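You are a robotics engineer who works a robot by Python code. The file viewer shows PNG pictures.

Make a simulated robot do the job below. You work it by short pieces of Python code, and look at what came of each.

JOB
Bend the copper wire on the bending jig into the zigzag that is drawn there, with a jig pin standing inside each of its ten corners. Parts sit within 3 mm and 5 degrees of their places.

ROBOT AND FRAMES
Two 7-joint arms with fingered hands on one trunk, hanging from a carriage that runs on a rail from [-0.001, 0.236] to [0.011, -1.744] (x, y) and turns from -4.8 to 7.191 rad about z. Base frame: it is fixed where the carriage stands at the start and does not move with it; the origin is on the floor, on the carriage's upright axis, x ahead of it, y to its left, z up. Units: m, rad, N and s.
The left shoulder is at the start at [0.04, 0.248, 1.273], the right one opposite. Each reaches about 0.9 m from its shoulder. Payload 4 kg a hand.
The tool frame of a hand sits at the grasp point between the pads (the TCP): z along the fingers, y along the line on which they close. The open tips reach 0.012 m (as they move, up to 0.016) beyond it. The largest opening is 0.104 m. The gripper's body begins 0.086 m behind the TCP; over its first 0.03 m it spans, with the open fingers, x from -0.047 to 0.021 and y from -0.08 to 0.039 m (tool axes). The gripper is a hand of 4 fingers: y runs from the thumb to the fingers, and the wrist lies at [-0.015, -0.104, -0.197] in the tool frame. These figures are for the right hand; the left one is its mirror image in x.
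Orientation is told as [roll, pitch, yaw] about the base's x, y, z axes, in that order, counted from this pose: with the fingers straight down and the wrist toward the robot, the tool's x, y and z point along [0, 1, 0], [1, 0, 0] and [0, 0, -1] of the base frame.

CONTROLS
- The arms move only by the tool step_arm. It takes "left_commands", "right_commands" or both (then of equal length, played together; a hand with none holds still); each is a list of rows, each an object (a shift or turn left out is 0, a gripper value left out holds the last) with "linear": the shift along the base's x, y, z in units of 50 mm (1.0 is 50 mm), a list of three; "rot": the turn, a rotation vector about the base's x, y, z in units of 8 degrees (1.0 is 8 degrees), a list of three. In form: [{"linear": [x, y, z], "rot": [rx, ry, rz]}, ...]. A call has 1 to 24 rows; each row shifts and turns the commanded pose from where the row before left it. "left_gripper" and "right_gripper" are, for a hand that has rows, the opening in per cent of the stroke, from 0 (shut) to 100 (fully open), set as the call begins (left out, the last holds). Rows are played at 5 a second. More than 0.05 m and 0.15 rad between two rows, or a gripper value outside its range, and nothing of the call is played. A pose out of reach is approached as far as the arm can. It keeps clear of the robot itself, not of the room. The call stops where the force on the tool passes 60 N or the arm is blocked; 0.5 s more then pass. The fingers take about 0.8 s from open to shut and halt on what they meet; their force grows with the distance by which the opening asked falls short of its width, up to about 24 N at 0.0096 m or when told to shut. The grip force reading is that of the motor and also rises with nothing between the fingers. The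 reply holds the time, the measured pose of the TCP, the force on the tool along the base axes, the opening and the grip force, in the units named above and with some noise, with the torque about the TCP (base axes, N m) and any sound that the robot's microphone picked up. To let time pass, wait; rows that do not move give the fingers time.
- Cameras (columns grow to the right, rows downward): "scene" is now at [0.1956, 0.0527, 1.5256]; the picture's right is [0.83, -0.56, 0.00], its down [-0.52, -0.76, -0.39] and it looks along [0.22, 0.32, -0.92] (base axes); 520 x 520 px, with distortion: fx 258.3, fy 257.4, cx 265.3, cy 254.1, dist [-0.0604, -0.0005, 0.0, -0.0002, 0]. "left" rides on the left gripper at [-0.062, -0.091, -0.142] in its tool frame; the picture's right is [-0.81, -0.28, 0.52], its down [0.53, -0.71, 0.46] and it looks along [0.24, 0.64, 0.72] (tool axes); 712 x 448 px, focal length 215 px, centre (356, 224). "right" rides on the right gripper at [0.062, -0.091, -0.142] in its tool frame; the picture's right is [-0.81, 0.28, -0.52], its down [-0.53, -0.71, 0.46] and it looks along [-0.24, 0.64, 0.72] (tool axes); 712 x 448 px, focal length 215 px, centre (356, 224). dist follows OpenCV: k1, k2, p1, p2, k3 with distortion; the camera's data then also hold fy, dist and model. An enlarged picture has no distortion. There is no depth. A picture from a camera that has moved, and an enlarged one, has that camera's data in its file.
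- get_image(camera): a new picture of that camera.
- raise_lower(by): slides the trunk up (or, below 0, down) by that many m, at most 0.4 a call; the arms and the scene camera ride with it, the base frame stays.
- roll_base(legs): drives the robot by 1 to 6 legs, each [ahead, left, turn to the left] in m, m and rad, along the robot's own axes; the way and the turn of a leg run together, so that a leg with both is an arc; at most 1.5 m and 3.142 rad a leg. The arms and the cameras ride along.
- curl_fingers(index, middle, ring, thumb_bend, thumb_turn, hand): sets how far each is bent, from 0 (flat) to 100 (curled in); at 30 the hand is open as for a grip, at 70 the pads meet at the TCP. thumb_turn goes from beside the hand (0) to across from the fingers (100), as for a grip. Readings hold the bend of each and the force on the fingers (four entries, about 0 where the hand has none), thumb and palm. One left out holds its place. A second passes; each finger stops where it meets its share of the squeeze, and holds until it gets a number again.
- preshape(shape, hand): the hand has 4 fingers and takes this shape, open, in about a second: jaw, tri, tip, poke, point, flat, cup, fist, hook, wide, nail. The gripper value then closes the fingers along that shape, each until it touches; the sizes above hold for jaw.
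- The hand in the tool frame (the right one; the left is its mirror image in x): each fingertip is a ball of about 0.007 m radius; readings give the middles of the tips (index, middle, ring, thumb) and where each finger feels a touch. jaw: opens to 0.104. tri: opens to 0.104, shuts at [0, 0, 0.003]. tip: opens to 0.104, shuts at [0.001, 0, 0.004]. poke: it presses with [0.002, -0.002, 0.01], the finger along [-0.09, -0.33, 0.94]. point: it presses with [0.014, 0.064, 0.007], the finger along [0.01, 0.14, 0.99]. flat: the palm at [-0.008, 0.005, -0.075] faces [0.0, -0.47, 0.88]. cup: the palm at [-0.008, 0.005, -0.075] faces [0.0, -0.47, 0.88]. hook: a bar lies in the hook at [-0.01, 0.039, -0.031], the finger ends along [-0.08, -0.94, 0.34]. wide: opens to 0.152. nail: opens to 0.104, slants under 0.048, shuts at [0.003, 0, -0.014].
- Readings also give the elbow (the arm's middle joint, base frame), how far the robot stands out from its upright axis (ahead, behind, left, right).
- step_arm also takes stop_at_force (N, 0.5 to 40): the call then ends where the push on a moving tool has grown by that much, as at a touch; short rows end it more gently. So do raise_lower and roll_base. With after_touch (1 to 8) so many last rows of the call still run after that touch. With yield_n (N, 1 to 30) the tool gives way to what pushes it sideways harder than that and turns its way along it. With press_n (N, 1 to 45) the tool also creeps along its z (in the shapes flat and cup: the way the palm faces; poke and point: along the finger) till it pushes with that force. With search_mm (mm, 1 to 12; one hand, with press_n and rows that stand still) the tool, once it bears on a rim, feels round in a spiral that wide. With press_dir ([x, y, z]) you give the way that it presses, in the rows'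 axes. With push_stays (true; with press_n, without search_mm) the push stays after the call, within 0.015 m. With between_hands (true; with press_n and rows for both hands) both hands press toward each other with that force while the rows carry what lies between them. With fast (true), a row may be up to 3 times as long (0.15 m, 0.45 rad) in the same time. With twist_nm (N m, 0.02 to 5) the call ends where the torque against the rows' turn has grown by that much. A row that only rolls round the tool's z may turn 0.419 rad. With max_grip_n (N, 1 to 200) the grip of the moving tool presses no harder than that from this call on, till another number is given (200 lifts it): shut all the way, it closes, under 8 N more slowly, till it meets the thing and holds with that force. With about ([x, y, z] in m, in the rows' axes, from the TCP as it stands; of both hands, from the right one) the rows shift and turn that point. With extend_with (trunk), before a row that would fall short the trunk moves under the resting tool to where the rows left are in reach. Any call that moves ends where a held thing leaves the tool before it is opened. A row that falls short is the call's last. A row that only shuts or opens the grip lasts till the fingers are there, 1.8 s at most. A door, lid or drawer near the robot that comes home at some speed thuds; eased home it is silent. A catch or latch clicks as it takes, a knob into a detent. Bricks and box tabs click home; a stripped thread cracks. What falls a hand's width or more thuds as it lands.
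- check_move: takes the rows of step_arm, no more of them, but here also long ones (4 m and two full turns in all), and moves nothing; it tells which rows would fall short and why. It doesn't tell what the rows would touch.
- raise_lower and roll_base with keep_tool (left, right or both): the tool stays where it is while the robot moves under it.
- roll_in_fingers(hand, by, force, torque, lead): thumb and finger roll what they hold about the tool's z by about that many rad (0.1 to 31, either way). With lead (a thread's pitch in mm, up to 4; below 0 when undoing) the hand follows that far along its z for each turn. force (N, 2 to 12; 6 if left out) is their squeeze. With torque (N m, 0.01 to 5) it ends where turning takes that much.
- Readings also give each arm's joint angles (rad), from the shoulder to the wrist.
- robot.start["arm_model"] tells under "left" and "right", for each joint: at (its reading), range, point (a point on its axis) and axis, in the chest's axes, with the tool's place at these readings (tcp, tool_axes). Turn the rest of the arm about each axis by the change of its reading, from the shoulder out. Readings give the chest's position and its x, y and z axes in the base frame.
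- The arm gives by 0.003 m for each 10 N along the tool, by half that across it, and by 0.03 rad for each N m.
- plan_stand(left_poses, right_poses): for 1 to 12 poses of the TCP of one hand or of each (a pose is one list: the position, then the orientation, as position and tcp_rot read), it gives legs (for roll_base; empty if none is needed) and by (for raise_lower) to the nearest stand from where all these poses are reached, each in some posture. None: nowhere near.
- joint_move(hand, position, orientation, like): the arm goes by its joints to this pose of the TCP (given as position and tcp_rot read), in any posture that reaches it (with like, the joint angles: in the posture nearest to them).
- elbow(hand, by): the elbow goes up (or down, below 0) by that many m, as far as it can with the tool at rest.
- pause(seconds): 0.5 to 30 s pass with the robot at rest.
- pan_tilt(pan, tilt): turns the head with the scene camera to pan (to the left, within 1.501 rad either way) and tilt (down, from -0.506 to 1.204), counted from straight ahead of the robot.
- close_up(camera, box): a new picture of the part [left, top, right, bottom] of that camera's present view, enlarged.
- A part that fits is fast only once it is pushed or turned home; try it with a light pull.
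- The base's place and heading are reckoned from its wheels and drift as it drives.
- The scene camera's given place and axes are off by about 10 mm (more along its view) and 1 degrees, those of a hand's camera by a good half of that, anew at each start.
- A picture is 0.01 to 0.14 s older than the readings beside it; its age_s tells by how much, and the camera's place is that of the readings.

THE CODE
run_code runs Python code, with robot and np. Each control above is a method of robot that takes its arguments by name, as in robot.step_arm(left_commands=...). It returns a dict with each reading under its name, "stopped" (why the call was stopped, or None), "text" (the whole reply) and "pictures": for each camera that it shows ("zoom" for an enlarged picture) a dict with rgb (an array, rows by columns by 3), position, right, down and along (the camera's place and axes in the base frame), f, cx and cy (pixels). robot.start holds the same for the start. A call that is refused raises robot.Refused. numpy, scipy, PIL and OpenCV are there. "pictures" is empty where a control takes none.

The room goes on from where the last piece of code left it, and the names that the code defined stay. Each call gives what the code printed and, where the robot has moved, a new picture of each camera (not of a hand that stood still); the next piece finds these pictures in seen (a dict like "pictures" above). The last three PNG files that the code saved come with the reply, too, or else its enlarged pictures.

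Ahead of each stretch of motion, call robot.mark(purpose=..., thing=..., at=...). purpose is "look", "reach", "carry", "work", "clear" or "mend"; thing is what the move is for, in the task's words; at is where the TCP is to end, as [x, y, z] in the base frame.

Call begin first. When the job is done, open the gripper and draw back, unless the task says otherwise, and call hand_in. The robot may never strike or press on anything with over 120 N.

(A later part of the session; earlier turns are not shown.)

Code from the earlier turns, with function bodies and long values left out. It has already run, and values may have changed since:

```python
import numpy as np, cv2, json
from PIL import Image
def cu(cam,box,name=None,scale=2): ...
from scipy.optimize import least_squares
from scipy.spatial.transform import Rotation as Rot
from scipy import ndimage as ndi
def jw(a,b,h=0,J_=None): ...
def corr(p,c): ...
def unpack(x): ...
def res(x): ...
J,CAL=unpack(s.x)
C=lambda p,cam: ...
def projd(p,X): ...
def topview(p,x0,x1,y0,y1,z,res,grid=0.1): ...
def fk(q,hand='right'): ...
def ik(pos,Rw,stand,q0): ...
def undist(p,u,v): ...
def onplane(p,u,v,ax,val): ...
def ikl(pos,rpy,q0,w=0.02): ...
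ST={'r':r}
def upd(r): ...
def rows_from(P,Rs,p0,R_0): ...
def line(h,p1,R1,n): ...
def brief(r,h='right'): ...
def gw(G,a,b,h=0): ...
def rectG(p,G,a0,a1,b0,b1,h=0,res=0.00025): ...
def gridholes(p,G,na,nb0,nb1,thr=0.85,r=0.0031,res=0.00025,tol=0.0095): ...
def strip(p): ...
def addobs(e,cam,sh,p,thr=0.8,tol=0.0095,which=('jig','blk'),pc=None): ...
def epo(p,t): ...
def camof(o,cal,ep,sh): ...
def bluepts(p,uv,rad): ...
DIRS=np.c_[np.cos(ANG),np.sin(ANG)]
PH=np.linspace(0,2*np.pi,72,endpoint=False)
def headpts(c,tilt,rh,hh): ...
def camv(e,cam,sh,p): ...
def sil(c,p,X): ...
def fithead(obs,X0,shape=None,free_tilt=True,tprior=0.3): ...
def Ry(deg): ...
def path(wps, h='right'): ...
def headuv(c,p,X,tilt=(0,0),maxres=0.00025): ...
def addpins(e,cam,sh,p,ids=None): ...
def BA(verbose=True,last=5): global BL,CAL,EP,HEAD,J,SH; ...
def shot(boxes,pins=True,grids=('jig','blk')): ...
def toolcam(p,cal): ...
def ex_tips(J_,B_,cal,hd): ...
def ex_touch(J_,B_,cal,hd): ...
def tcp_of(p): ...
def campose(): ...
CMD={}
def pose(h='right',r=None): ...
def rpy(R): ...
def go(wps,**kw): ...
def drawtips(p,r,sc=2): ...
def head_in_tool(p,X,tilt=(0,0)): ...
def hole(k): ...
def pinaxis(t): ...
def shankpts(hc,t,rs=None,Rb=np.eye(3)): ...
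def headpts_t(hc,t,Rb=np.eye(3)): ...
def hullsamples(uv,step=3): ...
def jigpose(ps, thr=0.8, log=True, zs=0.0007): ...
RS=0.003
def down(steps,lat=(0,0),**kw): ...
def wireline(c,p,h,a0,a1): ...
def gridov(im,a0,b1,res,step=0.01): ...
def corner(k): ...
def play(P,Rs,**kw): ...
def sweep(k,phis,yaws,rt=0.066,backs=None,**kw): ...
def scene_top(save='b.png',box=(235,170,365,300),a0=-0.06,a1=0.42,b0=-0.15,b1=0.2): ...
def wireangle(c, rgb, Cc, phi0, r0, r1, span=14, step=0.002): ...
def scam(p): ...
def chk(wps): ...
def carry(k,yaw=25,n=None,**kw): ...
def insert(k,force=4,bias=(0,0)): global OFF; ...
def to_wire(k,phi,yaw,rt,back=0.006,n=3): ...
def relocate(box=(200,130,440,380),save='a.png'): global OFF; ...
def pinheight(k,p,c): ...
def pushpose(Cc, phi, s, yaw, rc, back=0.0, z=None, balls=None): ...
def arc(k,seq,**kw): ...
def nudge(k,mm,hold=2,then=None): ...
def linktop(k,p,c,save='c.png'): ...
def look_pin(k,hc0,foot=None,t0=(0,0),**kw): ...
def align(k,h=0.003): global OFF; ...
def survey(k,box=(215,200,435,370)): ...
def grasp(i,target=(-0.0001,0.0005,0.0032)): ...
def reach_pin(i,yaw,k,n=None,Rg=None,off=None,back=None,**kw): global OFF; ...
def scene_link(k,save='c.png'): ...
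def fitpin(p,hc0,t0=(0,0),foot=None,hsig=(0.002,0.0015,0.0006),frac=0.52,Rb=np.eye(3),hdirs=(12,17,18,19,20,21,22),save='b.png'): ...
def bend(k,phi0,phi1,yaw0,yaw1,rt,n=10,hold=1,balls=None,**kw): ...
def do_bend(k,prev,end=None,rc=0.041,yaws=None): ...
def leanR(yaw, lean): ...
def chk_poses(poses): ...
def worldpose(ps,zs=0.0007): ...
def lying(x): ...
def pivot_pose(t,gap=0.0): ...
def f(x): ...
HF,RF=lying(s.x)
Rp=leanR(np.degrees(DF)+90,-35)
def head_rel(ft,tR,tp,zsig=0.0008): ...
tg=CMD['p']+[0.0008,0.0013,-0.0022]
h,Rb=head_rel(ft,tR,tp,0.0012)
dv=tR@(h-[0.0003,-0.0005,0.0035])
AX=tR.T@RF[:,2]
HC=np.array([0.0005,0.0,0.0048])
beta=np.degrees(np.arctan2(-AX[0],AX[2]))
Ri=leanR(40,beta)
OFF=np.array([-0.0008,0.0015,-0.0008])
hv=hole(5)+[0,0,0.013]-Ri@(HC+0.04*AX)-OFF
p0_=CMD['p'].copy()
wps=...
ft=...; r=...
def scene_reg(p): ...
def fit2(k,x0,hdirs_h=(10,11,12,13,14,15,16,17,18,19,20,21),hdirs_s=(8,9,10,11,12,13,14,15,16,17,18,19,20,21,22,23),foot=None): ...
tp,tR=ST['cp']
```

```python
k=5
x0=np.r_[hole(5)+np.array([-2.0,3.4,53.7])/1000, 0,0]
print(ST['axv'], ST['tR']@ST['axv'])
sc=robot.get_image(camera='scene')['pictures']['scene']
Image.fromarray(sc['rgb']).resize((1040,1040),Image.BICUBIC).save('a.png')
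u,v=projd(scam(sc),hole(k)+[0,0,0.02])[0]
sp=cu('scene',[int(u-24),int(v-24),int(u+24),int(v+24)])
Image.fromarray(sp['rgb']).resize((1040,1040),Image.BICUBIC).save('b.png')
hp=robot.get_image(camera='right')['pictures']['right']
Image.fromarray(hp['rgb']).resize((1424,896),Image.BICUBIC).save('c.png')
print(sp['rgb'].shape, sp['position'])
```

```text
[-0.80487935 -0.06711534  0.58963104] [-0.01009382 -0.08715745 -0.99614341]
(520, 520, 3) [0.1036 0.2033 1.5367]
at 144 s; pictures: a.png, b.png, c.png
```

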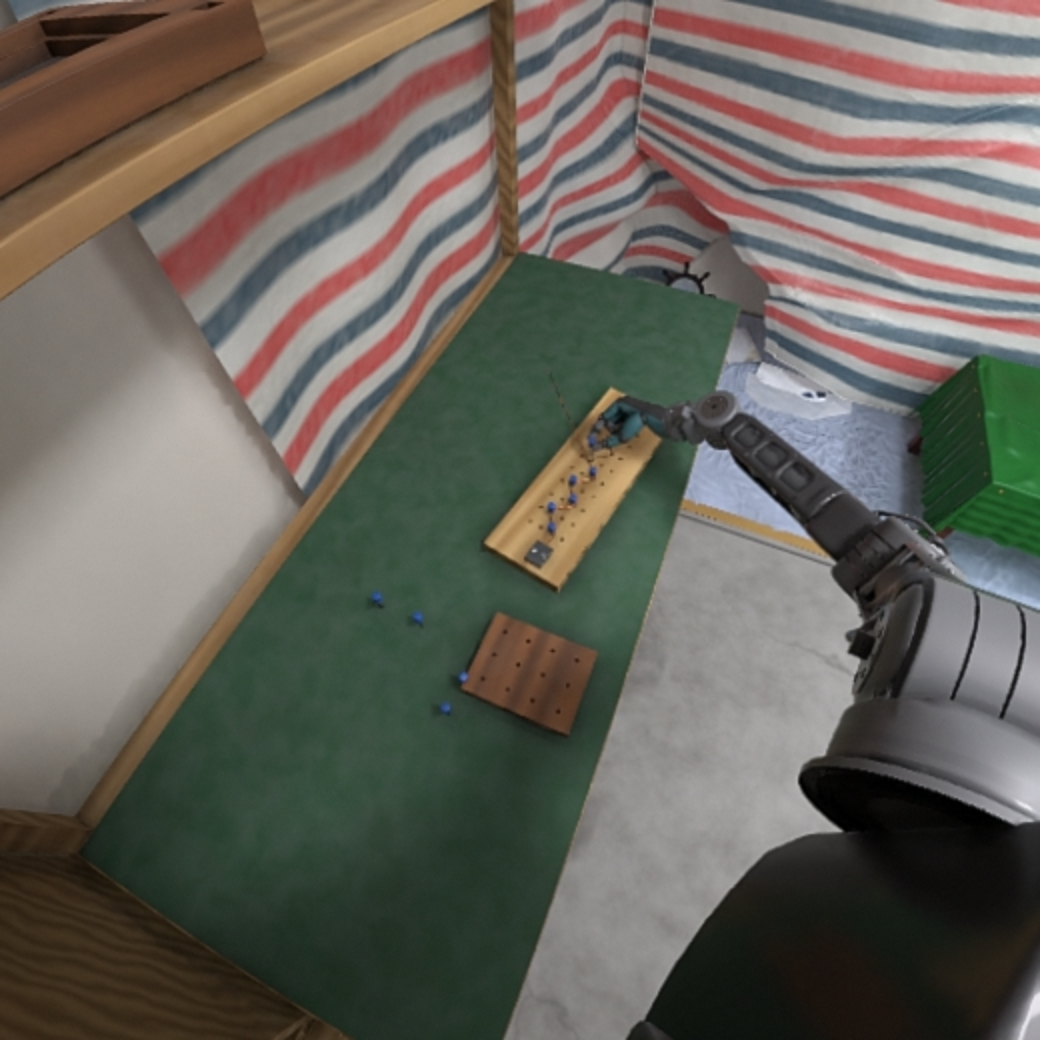

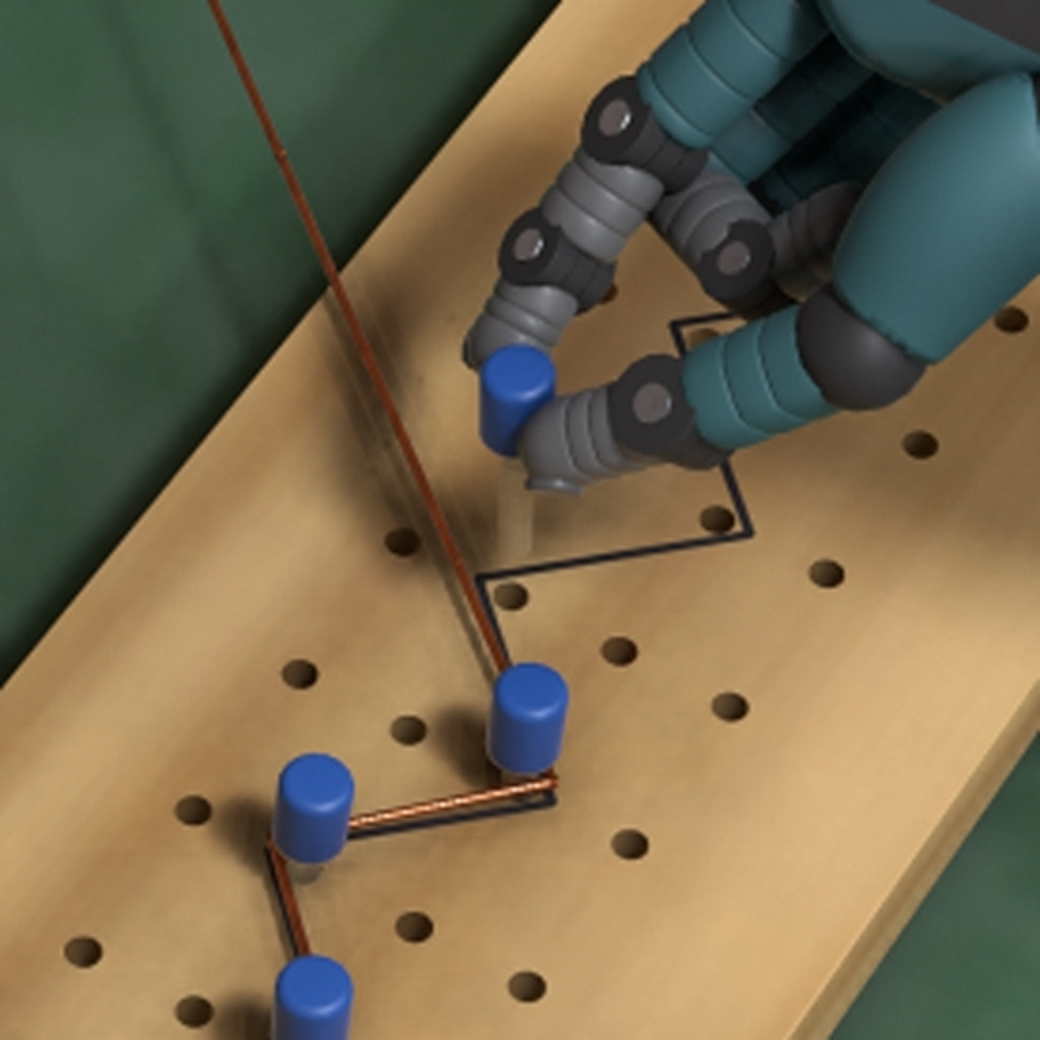

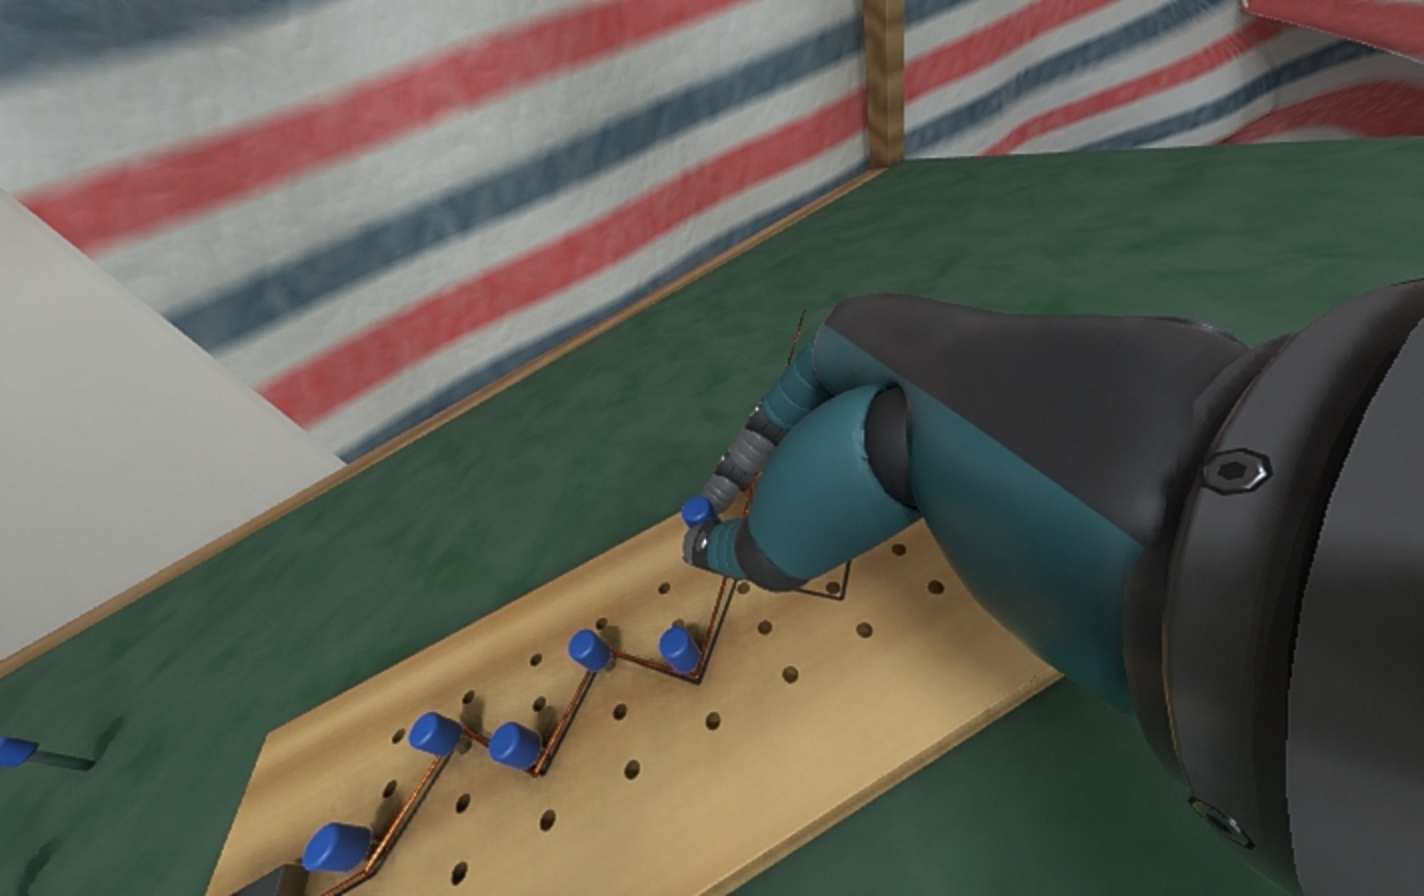

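```python
def avgpic(cam,box,n=6):
    ps=[cu(cam,box) for _ in range(n)]; p=dict(ps[0]); p['rgbf']=np.mean([q['rgb'].astype(np.float32) for q in ps],0); p['rgb']=np.clip(p['rgbf']+.5,0,255).astype(np.uint8); return p
sp=avgpic('scene',[int(u-24),int(v-24),int(u+24),int(v+24)]); cs=scene_reg(sp)
Rb=np.diag([1.,-1,-1])
uu,vv=projd(cs,hole(5)+[0,0,0.03])[0].astype(int); S=8
def showcrop(sp,uu,vv,ovs,S=8,w=35,h0=65,h1=60,gain=4,name='a.png'):
    crop=sp['rgbf'][vv-h0:vv+h1,uu-w:uu+w]
    raw=np.array(Image.fromarray(np.clip((crop-np.median(crop,axis=(0,1)))*gain+128,0,255).astype(np.uint8)).resize((2*w*S,(h0+h1)*S),Image.BICUBIC)); out=raw.copy()
    for PP,col in ovs:
        for a_,b_ in hullsamples(projd(cs,PP),1.5)[0]: cv2.circle(out,(int((a_-uu+w+.5)*S),int((b_-vv+h0+.5)*S)),1,col,-1)
    Image.fromarray(np.hstack([raw,out])).save(name)
x=np.r_[hole(5)+np.array([-2.0,3.4,53.7])/1000,0,0]
ax=lambda x:(Rb@pinaxis(x[3:5]))[:,2]
x[3:5]=np.radians([-0.6,5.0]); print(ax(x))
ring=hole(k)+np.c_[0.0032*np.cos(PH),0.0032*np.sin(PH),0*PH]
showcrop(sp,uu,vv,[(shankpts(x[:3],x[3:5],RS,Rb),(255,0,0)),(headpts_t(x[:3],x[3:5],Rb),(255,0,0)),(ring,(0,255,0))])
print(uu,vv,RS)
```

```text
scene holes 11 rms 0.15
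[-0.0104585  -0.08715415 -0.99613994]
263 243 0.003
at 144 s; pictures: a.png
```

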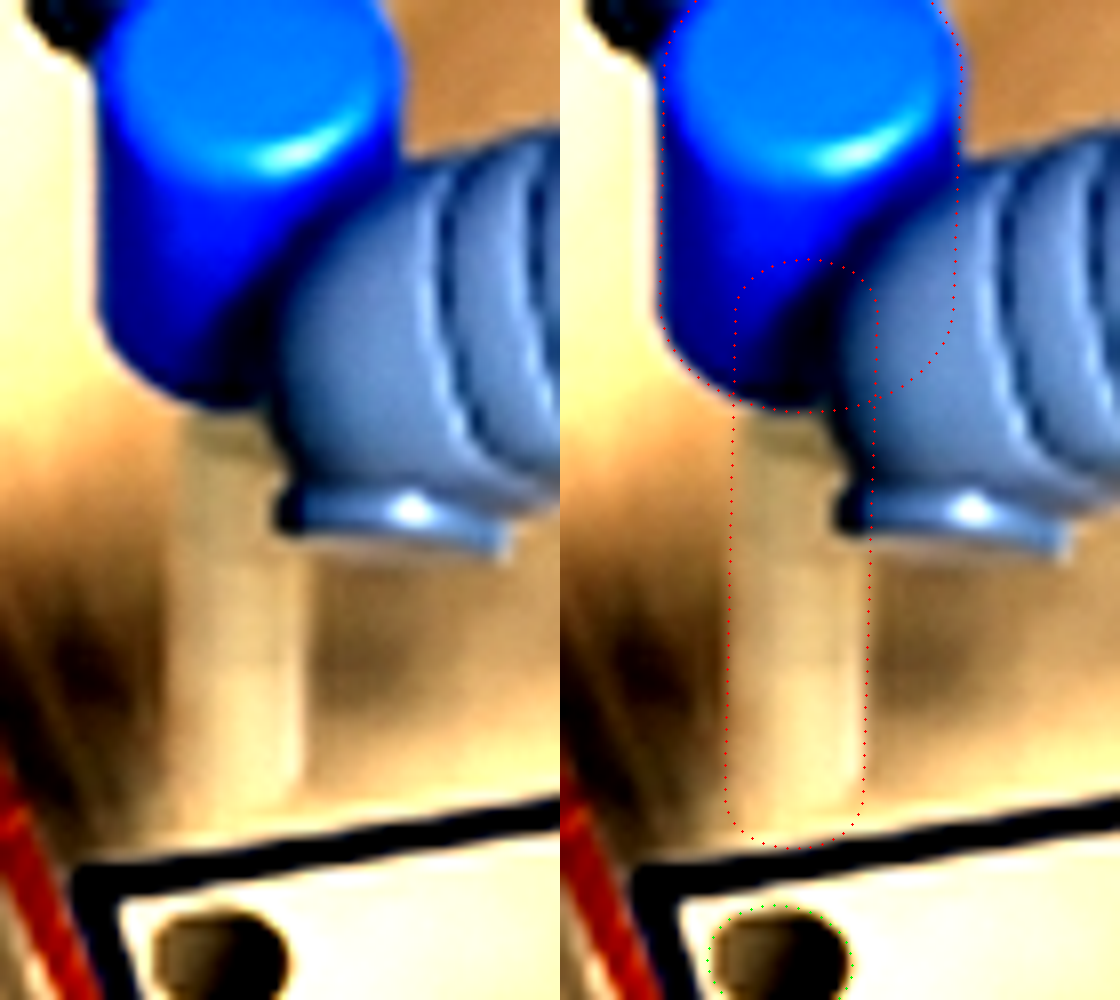

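```python
sp=avgpic('scene',[int(u-24),int(v-24),int(u+24),int(v+24)],12); cs=scene_reg(sp)
f_=projd(cs,x[:3]+0.04*ax(x))[0]; print(f_)
cu0,cv0=f_.astype(int)
crop=sp['rgbf'][cv0-30:cv0+14,cu0-22:cu0+22]
g=crop.mean(2); hp_=g-cv2.GaussianBlur(g,(0,0),3)
chrom=crop[...,2]/crop[...,0]
im1=np.clip(hp_*25+128,0,255); im2=np.clip((chrom-np.median(chrom))*2500+128,0,255)
S=12
o=np.hstack([np.array(Image.fromarray(i.astype(np.uint8)).resize((44*S,44*S),Image.BICUBIC)) for i in (im1,im2)]); o=np.dstack([o]*3).copy()
for a_,b_ in hullsamples(projd(cs,shankpts(x[:3],x[3:5],RS,Rb)),1.5)[0]:
    for d in (0,44*S): cv2.circle(o,(int((a_-cu0+22+.5)*S)+d,int((b_-cv0+30+.5)*S)),1,(255,0,0),-1)
Image.fromarray(o).save('a.png')
```

```text
scene holes 11 rms 0.15
[256.73390116 278.38409957]
at 144 s; pictures: a.png
```

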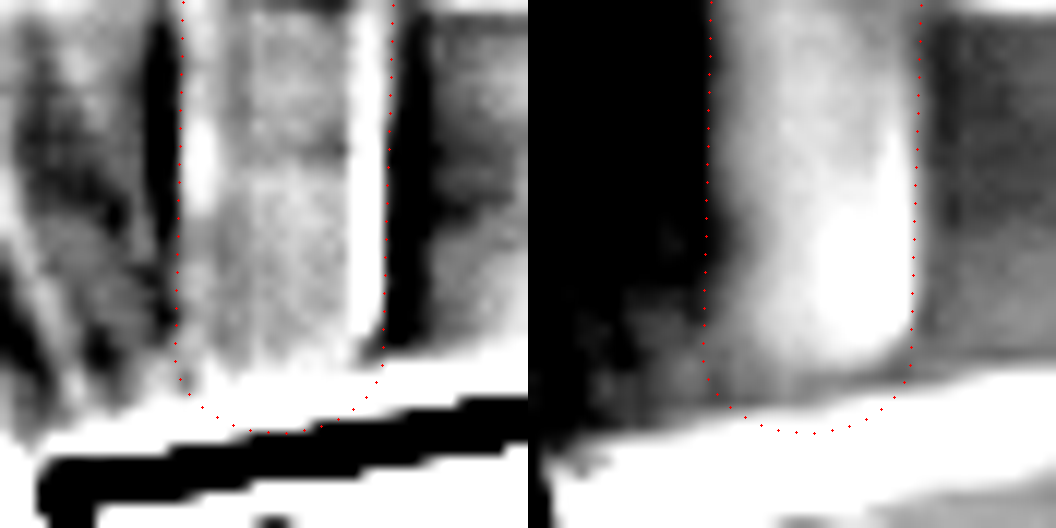

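```python
tgt=f_+np.array([0.1,-4.6])
y=least_squares(lambda t:projd(cs,x[:3]+0.04*ax(np.r_[x[:3],t]))[0]-tgt,x[3:5],x_scale=0.03).x
x[3:5]=y; tipw=x[:3]+0.04*ax(x); print(np.round((tipw-hole(5))*1000,2),np.degrees(ax(x)[:2]))
tp,tR=ST['tp'],ST['tR']
ST.update(tip=tR.T@(tipw-tp),axv=tR.T@ax(x),e=tipw-hole(5))
a=ax(x); rv=np.cross(a,[0,0,-1.]); dR=Rot.from_rotvec(rv).as_matrix(); OFF=tp-CMD['p']
Pn=hole(5)+[0,0,0.0035]-dR@tR@ST['tip']-OFF; Rn=dR@CMD['R']
print(np.round((Pn-CMD['p'])*1000,1),np.degrees(rv), OFF)
# lowest parts of the hand at the end of the insertion
r0=robot.check_move(right_commands=path([(Pn,Rn,4)])); print(r0['text'][:300])
print('tool x axis',Rn[:,0],'y',Rn[:,1],'z',Rn[:,2], 'TCP above board at the bottom', (Pn[2]+OFF[2]-0.0035-0.0215-J['o'][2])*1000)
print(ST['r']['text'])
```

```text
[-0.45  0.57 13.83] [ 2.21564575 -4.05180567]
[  2.   -3.5 -10.7] [4.05180567 2.21564575 0.        ] [-0.00095909  0.00355626 -0.00174551]
every row is in reach
right fingertips at the last pose, as now bent (base frame): [[0.718, 0.34, 0.815], [0.74, 0.29, 0.84], [0.749, 0.276, 0.831], [0.701, 0.324, 0.814]]
tool x axis [-0.38243776  0.43629276  0.81448756] y [0.76635041 0.64222808 0.01581592] z [-0.51618641  0.63023148 -0.5799654 ] TCP above board at the bottom 19.06895709490786
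time_s: 144.3
left_position: [-0.4229, 0.21, 0.86]
left_tcp_rot: [-0.001, 0.0, 1.364]
left_contact_force: [-0.1, 0.7, 0.3]
left_torque: [0.01, 0.01, 0.04]
left_opening: 0.1037
left_gripper_force: 0.0
left_shape: jaw
left_bend: [30.0, 30.0, 30.0, 30.0, 97.0]
left_finger forces: [0.0, 0.0, 0.0, 0.0, 0.0, 0.0]
left_fingertips: [[-0.0057, 0.0569, 0.0034], [0.0117, 0.0589, 0.0046], [0.0274, 0.0601, -0.0002], [0.0, -0.0593, 0.0023]]
left_joint angles: [-1.164, -0.131, 0.913, 2.379, 1.264, -0.974, -0.878]
left_elbow: [-0.2784, -0.1836, 1.128]
right_position: [0.7095, 0.3352, 0.8264]
right_tcp_rot: [0.88, -0.003, 0.694]
right_contact_force: [-0.3, -0.4, 0.0]
right_torque: [-0.02, -0.02, -0.03]
right_opening: 0.0068
right_gripper_force: 3.6
right_shape: tip
right_bend: [66.0, 97.0, 99.0, 67.0, 100.0]
right_finger forces: [3.3, 0.0, 0.0, 0.0, 3.4, 0.1]
right_fingertips: [[0.0009, 0.0112, 0.0036], [-0.0082, -0.0042, -0.0543], [-0.0253, -0.0059, -0.0622], [0.0001, -0.0111, 0.0034]]
right_touch: [[0.0011, 0.0057, 0.0056], -, -, [0.0006, -0.0065, 0.0048]]
right_joint angles: [-0.255, 0.77, 0.412, 1.15, 1.878, -0.721, -0.229]
right_elbow: [0.476, -0.0717, 1.0452]
right joints allow a turn about the tool's z of: [2.094, -0.698]
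trunk travel left (down, up): [-0.474, 0.289]
robot x, y, heading: [-0.0004, 0.0129, 1.368]
stands out: [0.48, 0.332, 0.525, 0.746]
chest position: [-0.0007, 0.0148, 1.2724]
chest axes: [[0.2043, 0.9789, 0.0], [-0.9789, 0.2043, -0.0001], [-0.0001, 0.0, 1.0]]
head pan, tilt: [-0.949, 0.998]
at 144 s; pictures: scene
```

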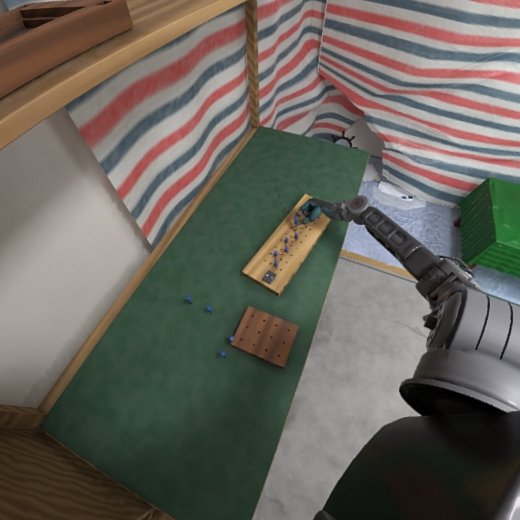

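```python
robot.mark(purpose='carry',thing='jig pin to the hole of corner 6',at=[float(v_) for v_ in Pn])
r=go([(Pn,Rn,4)])
x1=np.r_[hole(5)+[0,0,0.0435],0,0]
x=fit2(5,x1)
sp=avgpic('scene',[int(u-24),int(v-24),int(u+24),int(v+24)],8); cs=scene_reg(sp)
uu,vv=projd(cs,hole(5)+[0,0,0.022])[0].astype(int)
showcrop(sp,uu,vv,[(shankpts(x[:3],x[3:5],RS,Rb),(255,0,0)),(headpts_t(x[:3],x[3:5],Rb),(255,0,0)),(ring,(0,255,0))],gain=2.5)
```

```text
t 145.5 stop None pos [0.7113, 0.3305, 0.8151] rot [0.954, -0.014, 0.693] F [0.0, -1.0, -0.5] T [0.0, -0.01, 0.0] open 0.0068 grip 3.2 ff [3.4, 0.0, 0.1, 0.1, 3.3, 0.0] chest 1.2724
  extra {'right_touch': [[0.0011, 0.0061, 0.005], None, None, [0.001, -0.0067, 0.0051]], "right joints allow a turn about the tool's z of": [2.094, -0.524]}
   cam-cmd mm [ 0.4  2.2 -0.7] mrad [ 1.4 -1.7 -5.1] read-cmd [ 0.4  0.3 -1.5]
jigpose holes [10, 1] shift [-1.   1.1 -0.6 -0.6  0.8  0.8] rms 0.48
scene holes 10 rms 0.15
heads only [ 0.85 -0.7  43.88] [2.5 6.1]
tip-hole [ 0.93 -0.68  3.73] axis deg [ 0.3 -0.7] head [ 0.73 -0.21 43.73] res hand/scene 0.69 1.94
in tool: head [ 3.  -0.2  5.4] tip [-29.9  -1.   28.2] true-cmd [-0.5  3.3 -1.4]
scene holes 10 rms 0.15
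at 145 s; pictures: scene, right, b.png, a.png
```

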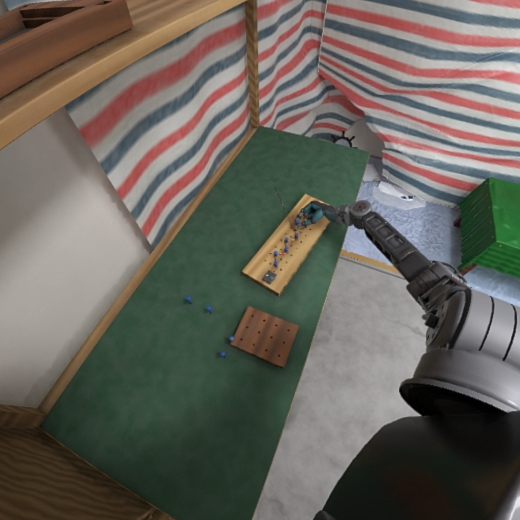

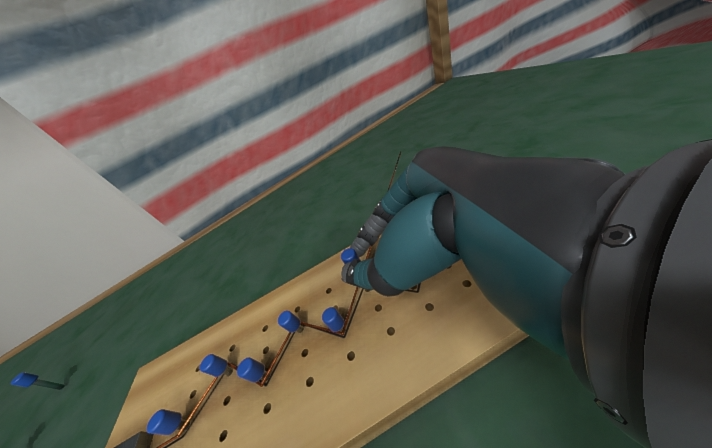

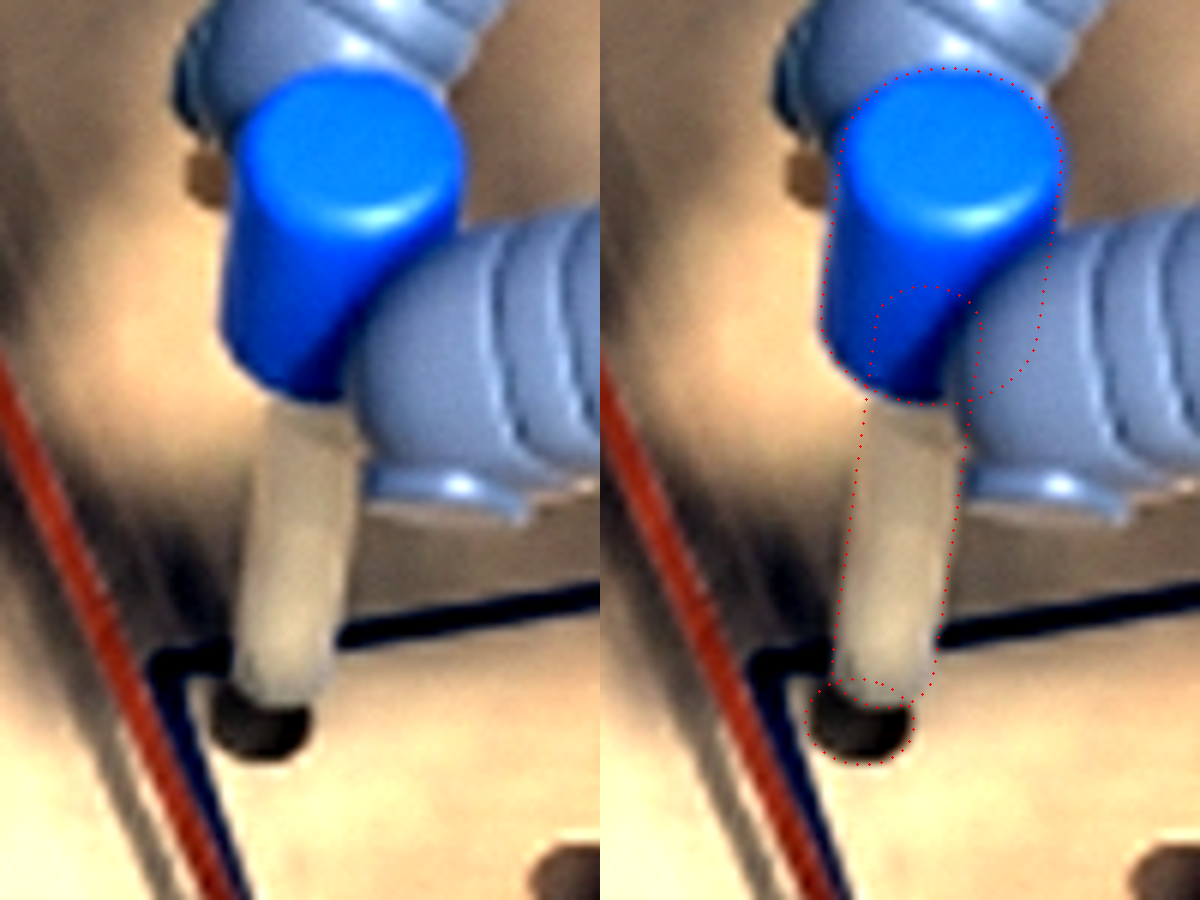

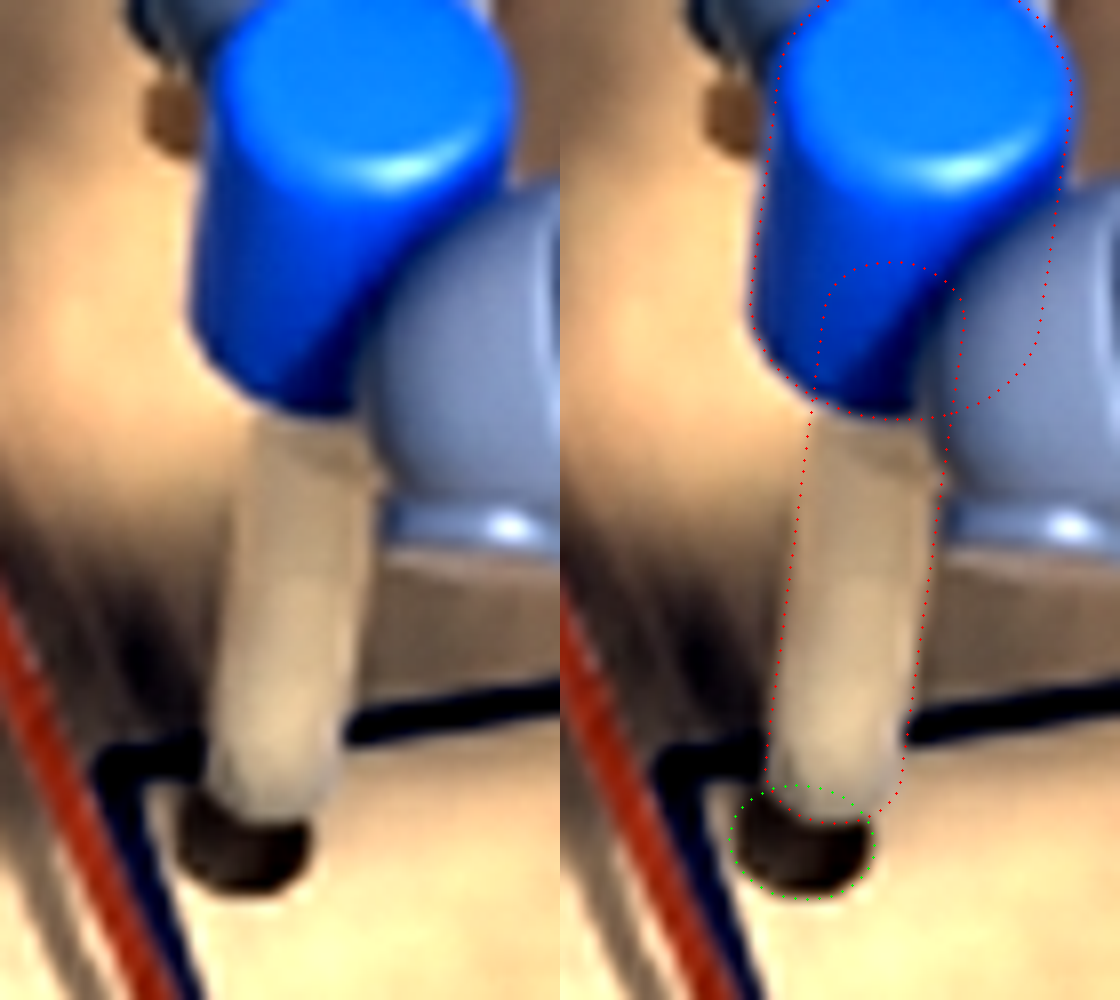

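```python
d=insert(5,force=3)
sp=avgpic('scene',[int(u-24),int(v-24),int(u+24),int(v+24)],2); Image.fromarray(sp['rgb']).resize((1040,1040),Image.BICUBIC).save('b.png')
```

```text
t 148.3 stop stopped in row 11 (right hand): the force on the tool changed by as much as was asked; the commanded pose now lies on the row's line, as far along as the tool got pos [0.7129, 0.3295, 0.7861] rot [0.952, -0.016, 0.694] F [1.5, -1.9, 0.3] T [-0.01, -0.03, -0.01] open 0.006 grip 4.8 ff [4.4, 0.0, 0.0, 0.0, 5.0, 0.0] chest 1.2723
  extra {'right_touch': [[0.0017, 0.0057, 0.0057], None, None, [0.0011, -0.0048, 0.0044]], "right joints allow a turn about the tool's z of": [1.92, -0.349], 'stopped in row 11 (right hand)': "the force on the tool changed by as much as was asked; the commanded pose now lies on the row's line, as far along as the tool got"}
   cam-cmd mm [1.3 0.6 3.6] mrad [ 0.5 -0.6 -5.8]
depth mm 24.2 touch [[0.0017, 0.0057, 0.0057], None, None, [0.0011, -0.0048, 0.0044]]
at 148 s; pictures: scene, right, a.png, b.png
```

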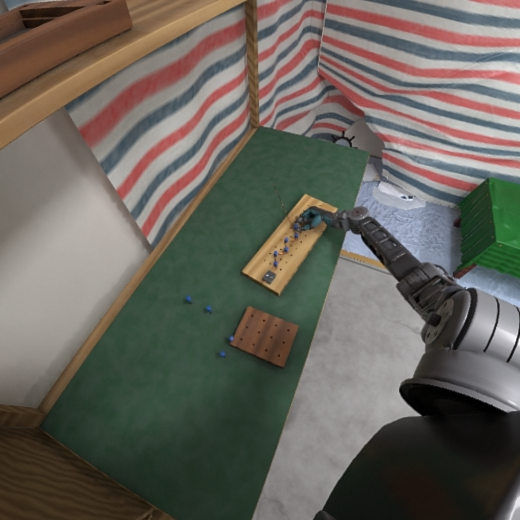

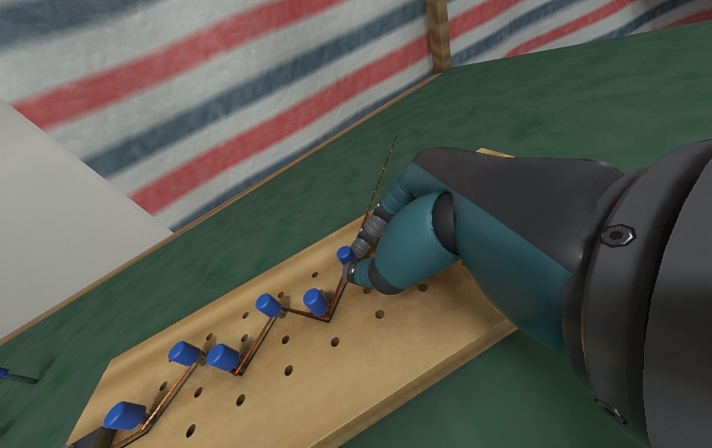

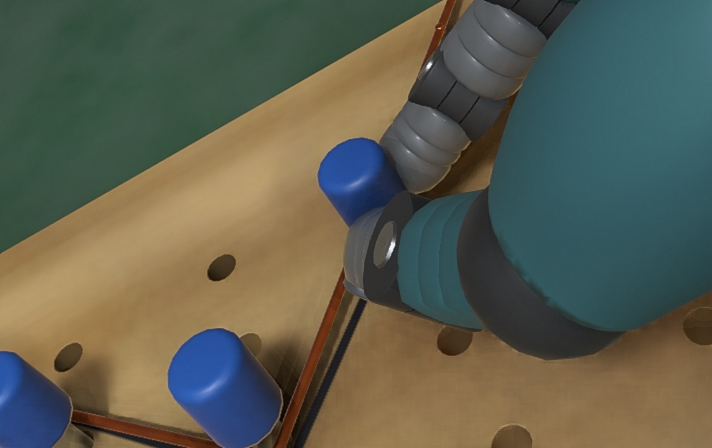

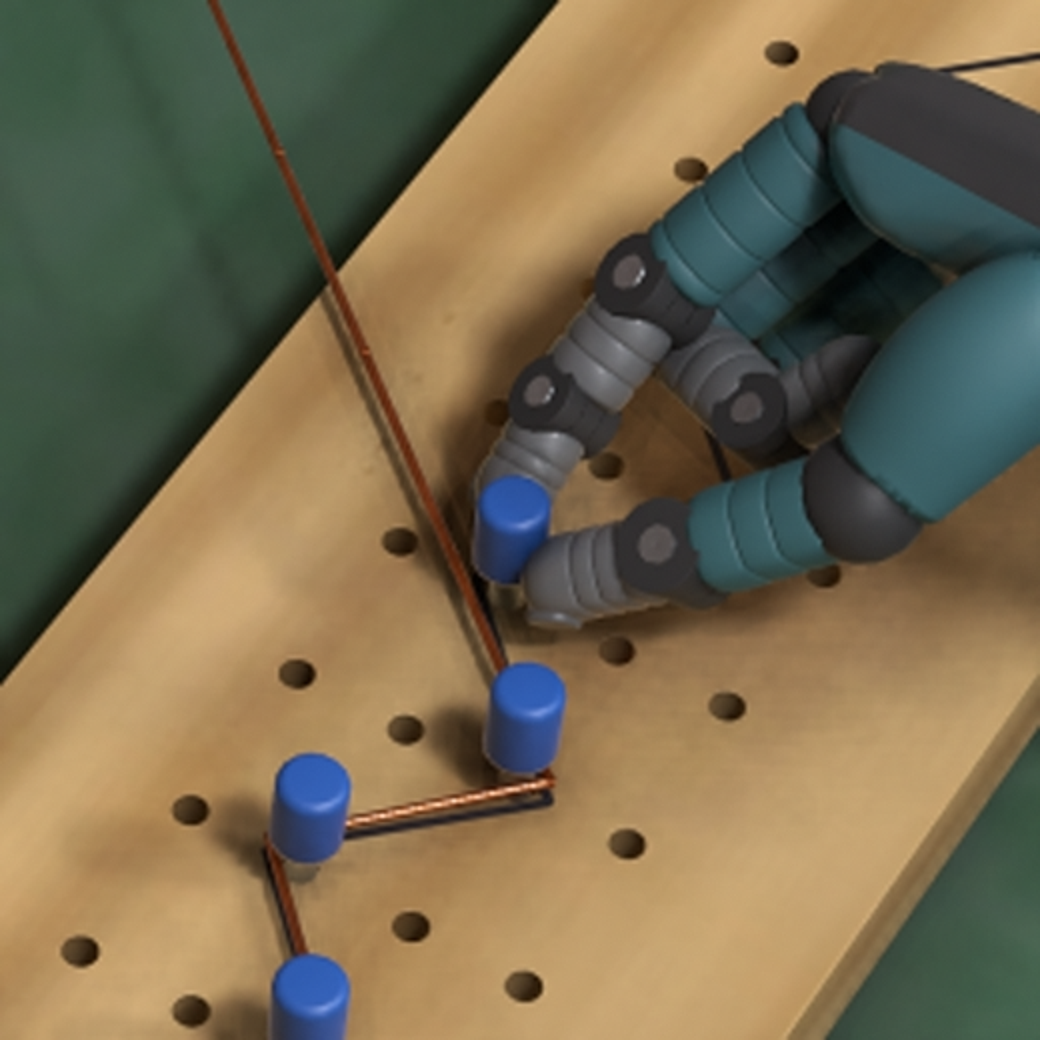

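```python
for k_ in range(5,10): print(k_,np.round(hole(k_),4),np.round(jw(*corner(k_)),4))
prev=49; rc=0.041; s=-1
ph0=-s*(45+np.degrees(np.arctan((0.05+rc)*np.tan(np.radians(abs(prev)-45))/rc))); print(ph0)
for f_,y_ in [(ph0,58),(0,42),(-56,25)]:
    p_,R_=pushpose(corner(5),f_,-1,y_,rc); print(f_,np.round(p_,4))
print(CMD['p'],OFF)
```

```text
5 [0.7056 0.3383 0.7708] [0.7068 0.3447 0.7708]
6 [0.7364 0.3101 0.7708] [0.7352 0.3037 0.7708]
7 [0.7752 0.3253 0.7708] [0.7764 0.3318 0.7708]
8 [0.806  0.2971 0.7708] [0.8048 0.2907 0.7708]
9 [0.8448 0.3124 0.7708] [0.846  0.3189 0.7708]
53.8221138438156
53.8221138438156 [0.743  0.3961 0.7836]
0 [0.7645 0.3586 0.7836]
-56 [0.7494 0.3188 0.7836]
[0.71002112 0.33085992 0.78863358] [-0.00054264  0.00328359 -0.00135217]
at 148 s; pictures: none, as the robot has not moved
```

```python
def to_wire(k,phi,yaw,rt,back=0.006,n=3,rise=0.024,off=None):
    global OFF
    if off is not None: OFF=np.array(off)
    s=1 if k%2==0 else -1; s0,Rs0=pushpose(corner(k),phi,s,yaw,rt,back=back); s0=s0-OFF; p0_=CMD['p'].copy()
    robot.mark(purpose='reach',thing='copper wire beyond corner %d'%(k+1),at=[float(v) for v in s0+OFF])
    d=s0-p0_; d[2]=0; u=d/np.linalg.norm(d); dyaw=np.linalg.norm(Rot.from_matrix(Rs0@CMD['R'].T).as_rotvec()); n=max(n,int(np.ceil(dyaw/0.11)))
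    wps=[(p0_+[0,0,0.001],CMD['R'],2),(p0_+0.002*u+[0,0,rise],CMD['R'],2),(s0-0.008*u+[0,0,0.026+(rise-0.024)*0.5],Rs0,n),(s0+[0,0,0.004],Rs0,2),(s0,Rs0,1)]
    if not chk(wps): return None
    return go(wps,right_gripper=24)
r=to_wire(5,ph0,58,rc,rise=0.032,off=[-0.0005,0.0012,-0.0012])
if r is not None:
    relocate(box=(200,170,440,380),save='a.png'); print(r['right_fingertips'])
    u,v=projd(scam(robot.get_image(camera='scene')['pictures']['scene']),hole(5)+[0,0.01,0.02])[0]
    sp=cu('scene',[int(u-30),int(v-30),int(u+30),int(v+30)]); Image.fromarray(sp['rgb']).resize((1040,1040),Image.BICUBIC).save('b.png')
```

```text
t 152.9 stop None pos [0.7384, 0.3988, 0.7825] rot [0.006, 0.001, 1.011] F [0.0, -0.1, 0.5] T [0.01, -0.02, 0.01] open 0.0248 grip 0.1 ff [0.0, 0.0, 0.0, 0.1, 0.0, 0.0] chest 1.2727
  extra {"right joints allow a turn about the tool's z of": [1.745, -0.698]}
   cam-cmd mm [-1.5  1.9 -3.5] mrad [ 1.4  4.9 -2.9] read-cmd [-1.  -0.5 -2.3]
jigpose holes [9] shift [ 0.3  0.7  1.  -0.2 -0.1 -0.2] rms 0.42
true-cmd [-1.2  2.6 -2.5] height 11.5
[[0.0003, 0.0204, 0.004], [-0.0095, -0.0027, -0.0467], [-0.0254, -0.0075, -0.0559], [-0.0003, -0.0204, 0.0034]]
at 153 s; pictures: scene, right, a.png, b.png
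```

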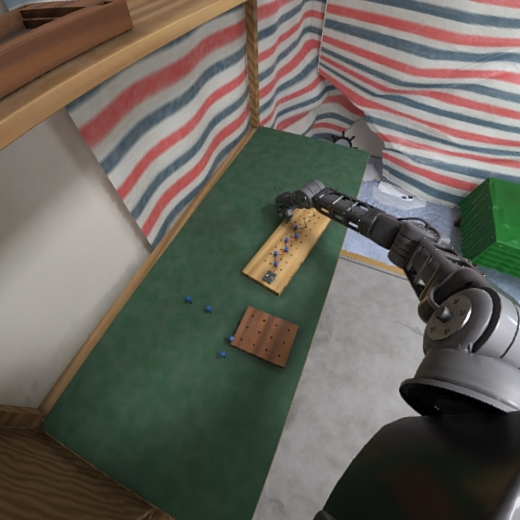

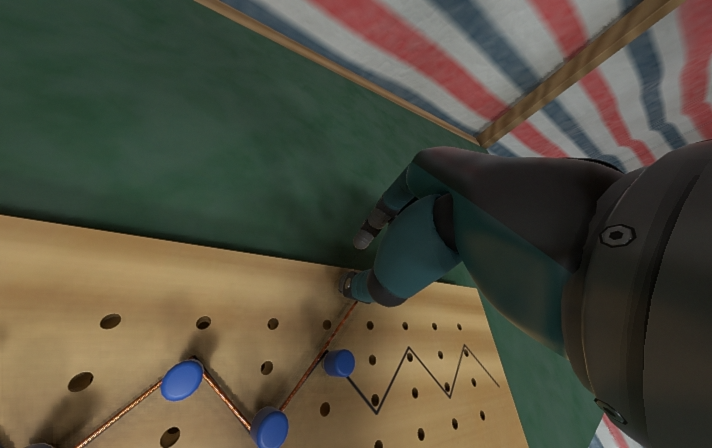

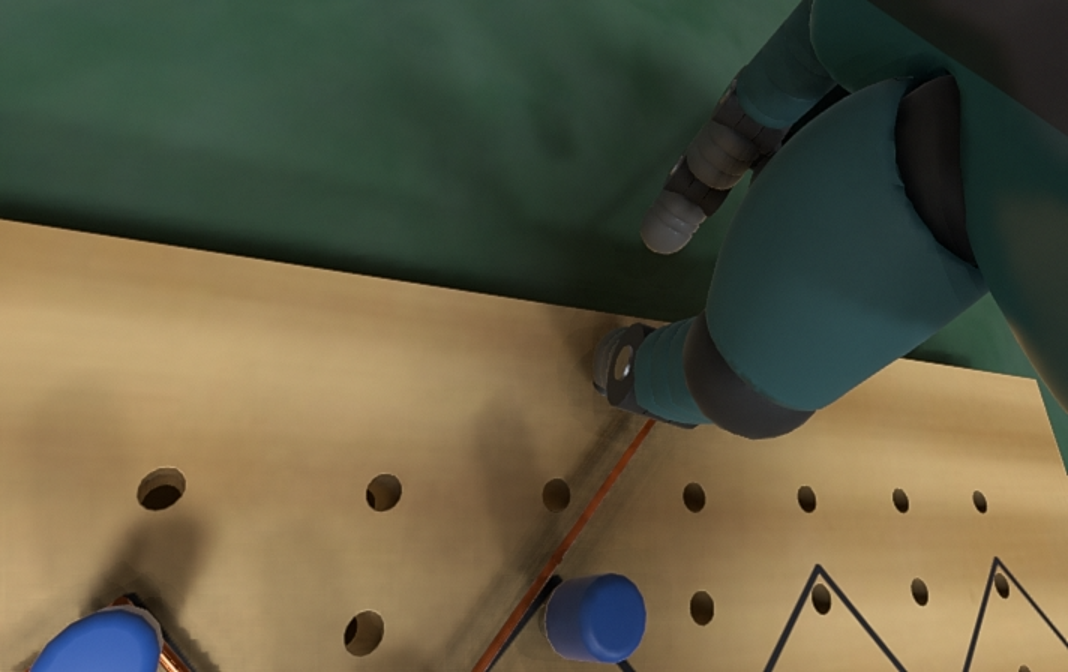

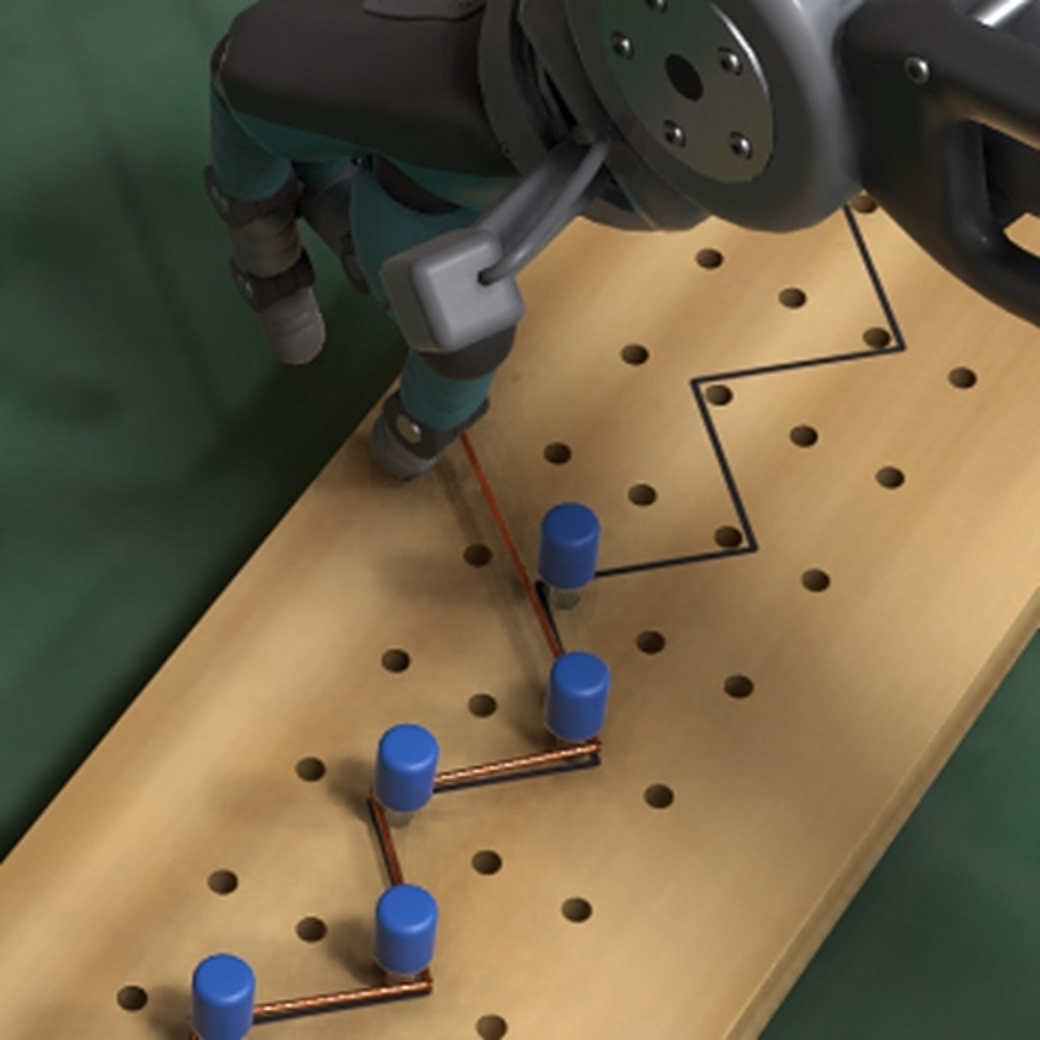

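```python
print('pin heights',[pinheight(k_,ST['wide'],ST['wcam']) for k_ in (5,)])
Bt=np.array([[0.0003,0.0204,0.004],[0.0003,0.0204,0.004],[-0.0003,-0.0204,0.0034]])
OFF=np.array([-0.0008,0.0018,-0.0018])
r=bend(5,ph0,-57,58,25,rc,hold=3,balls=Bt)
if r is not None:
    print(r['right_fingertips']); survey(5)
```

```text
pin heights [None]
t 156.2 stop None pos [0.7533, 0.3182, 0.7875] rot [0.006, -0.007, 0.429] F [4.0, 2.9, 3.0] T [-0.03, 0.03, 0.0] open 0.0243 grip 0.1 ff [0.0, 0.0, 0.1, 0.1, 5.1, 0.0] chest 1.2717
  extra {'left_mean force': [-0.05, 0.22, -0.02], 'right_mean force': [3.53, 2.29, 2.86], 'right_touch': [None, None, None, [0.0027, -0.0239, 0.0122]], "right joints allow a turn about the tool's z of": [1.745, -0.524]}
   cam-cmd mm [2.8 2.5 1.7] mrad [ 9.  -7.7 -5.9]
[[0.0003, 0.0204, 0.004], [-0.0095, -0.0027, -0.0467], [-0.0254, -0.0075, -0.0559], [-0.0014, -0.0197, 0.0033]]
jigpose holes [9] shift [ 0.1  0.7  0.3 -0.6  0.6 -1.5] rms 0.47
true-cmd [2.9 3.1 2. ] height 16.6
link hand {'ang': -46.55, 'from_corner': -44.81, 'off': 0.91, 'n': 11, 'r': 30}
previous {'ang': 42.35, 'from_corner': 44.49, 'off': 1.08, 'n': 14, 'r': 29}
at 156 s; pictures: scene, right, c.png
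```

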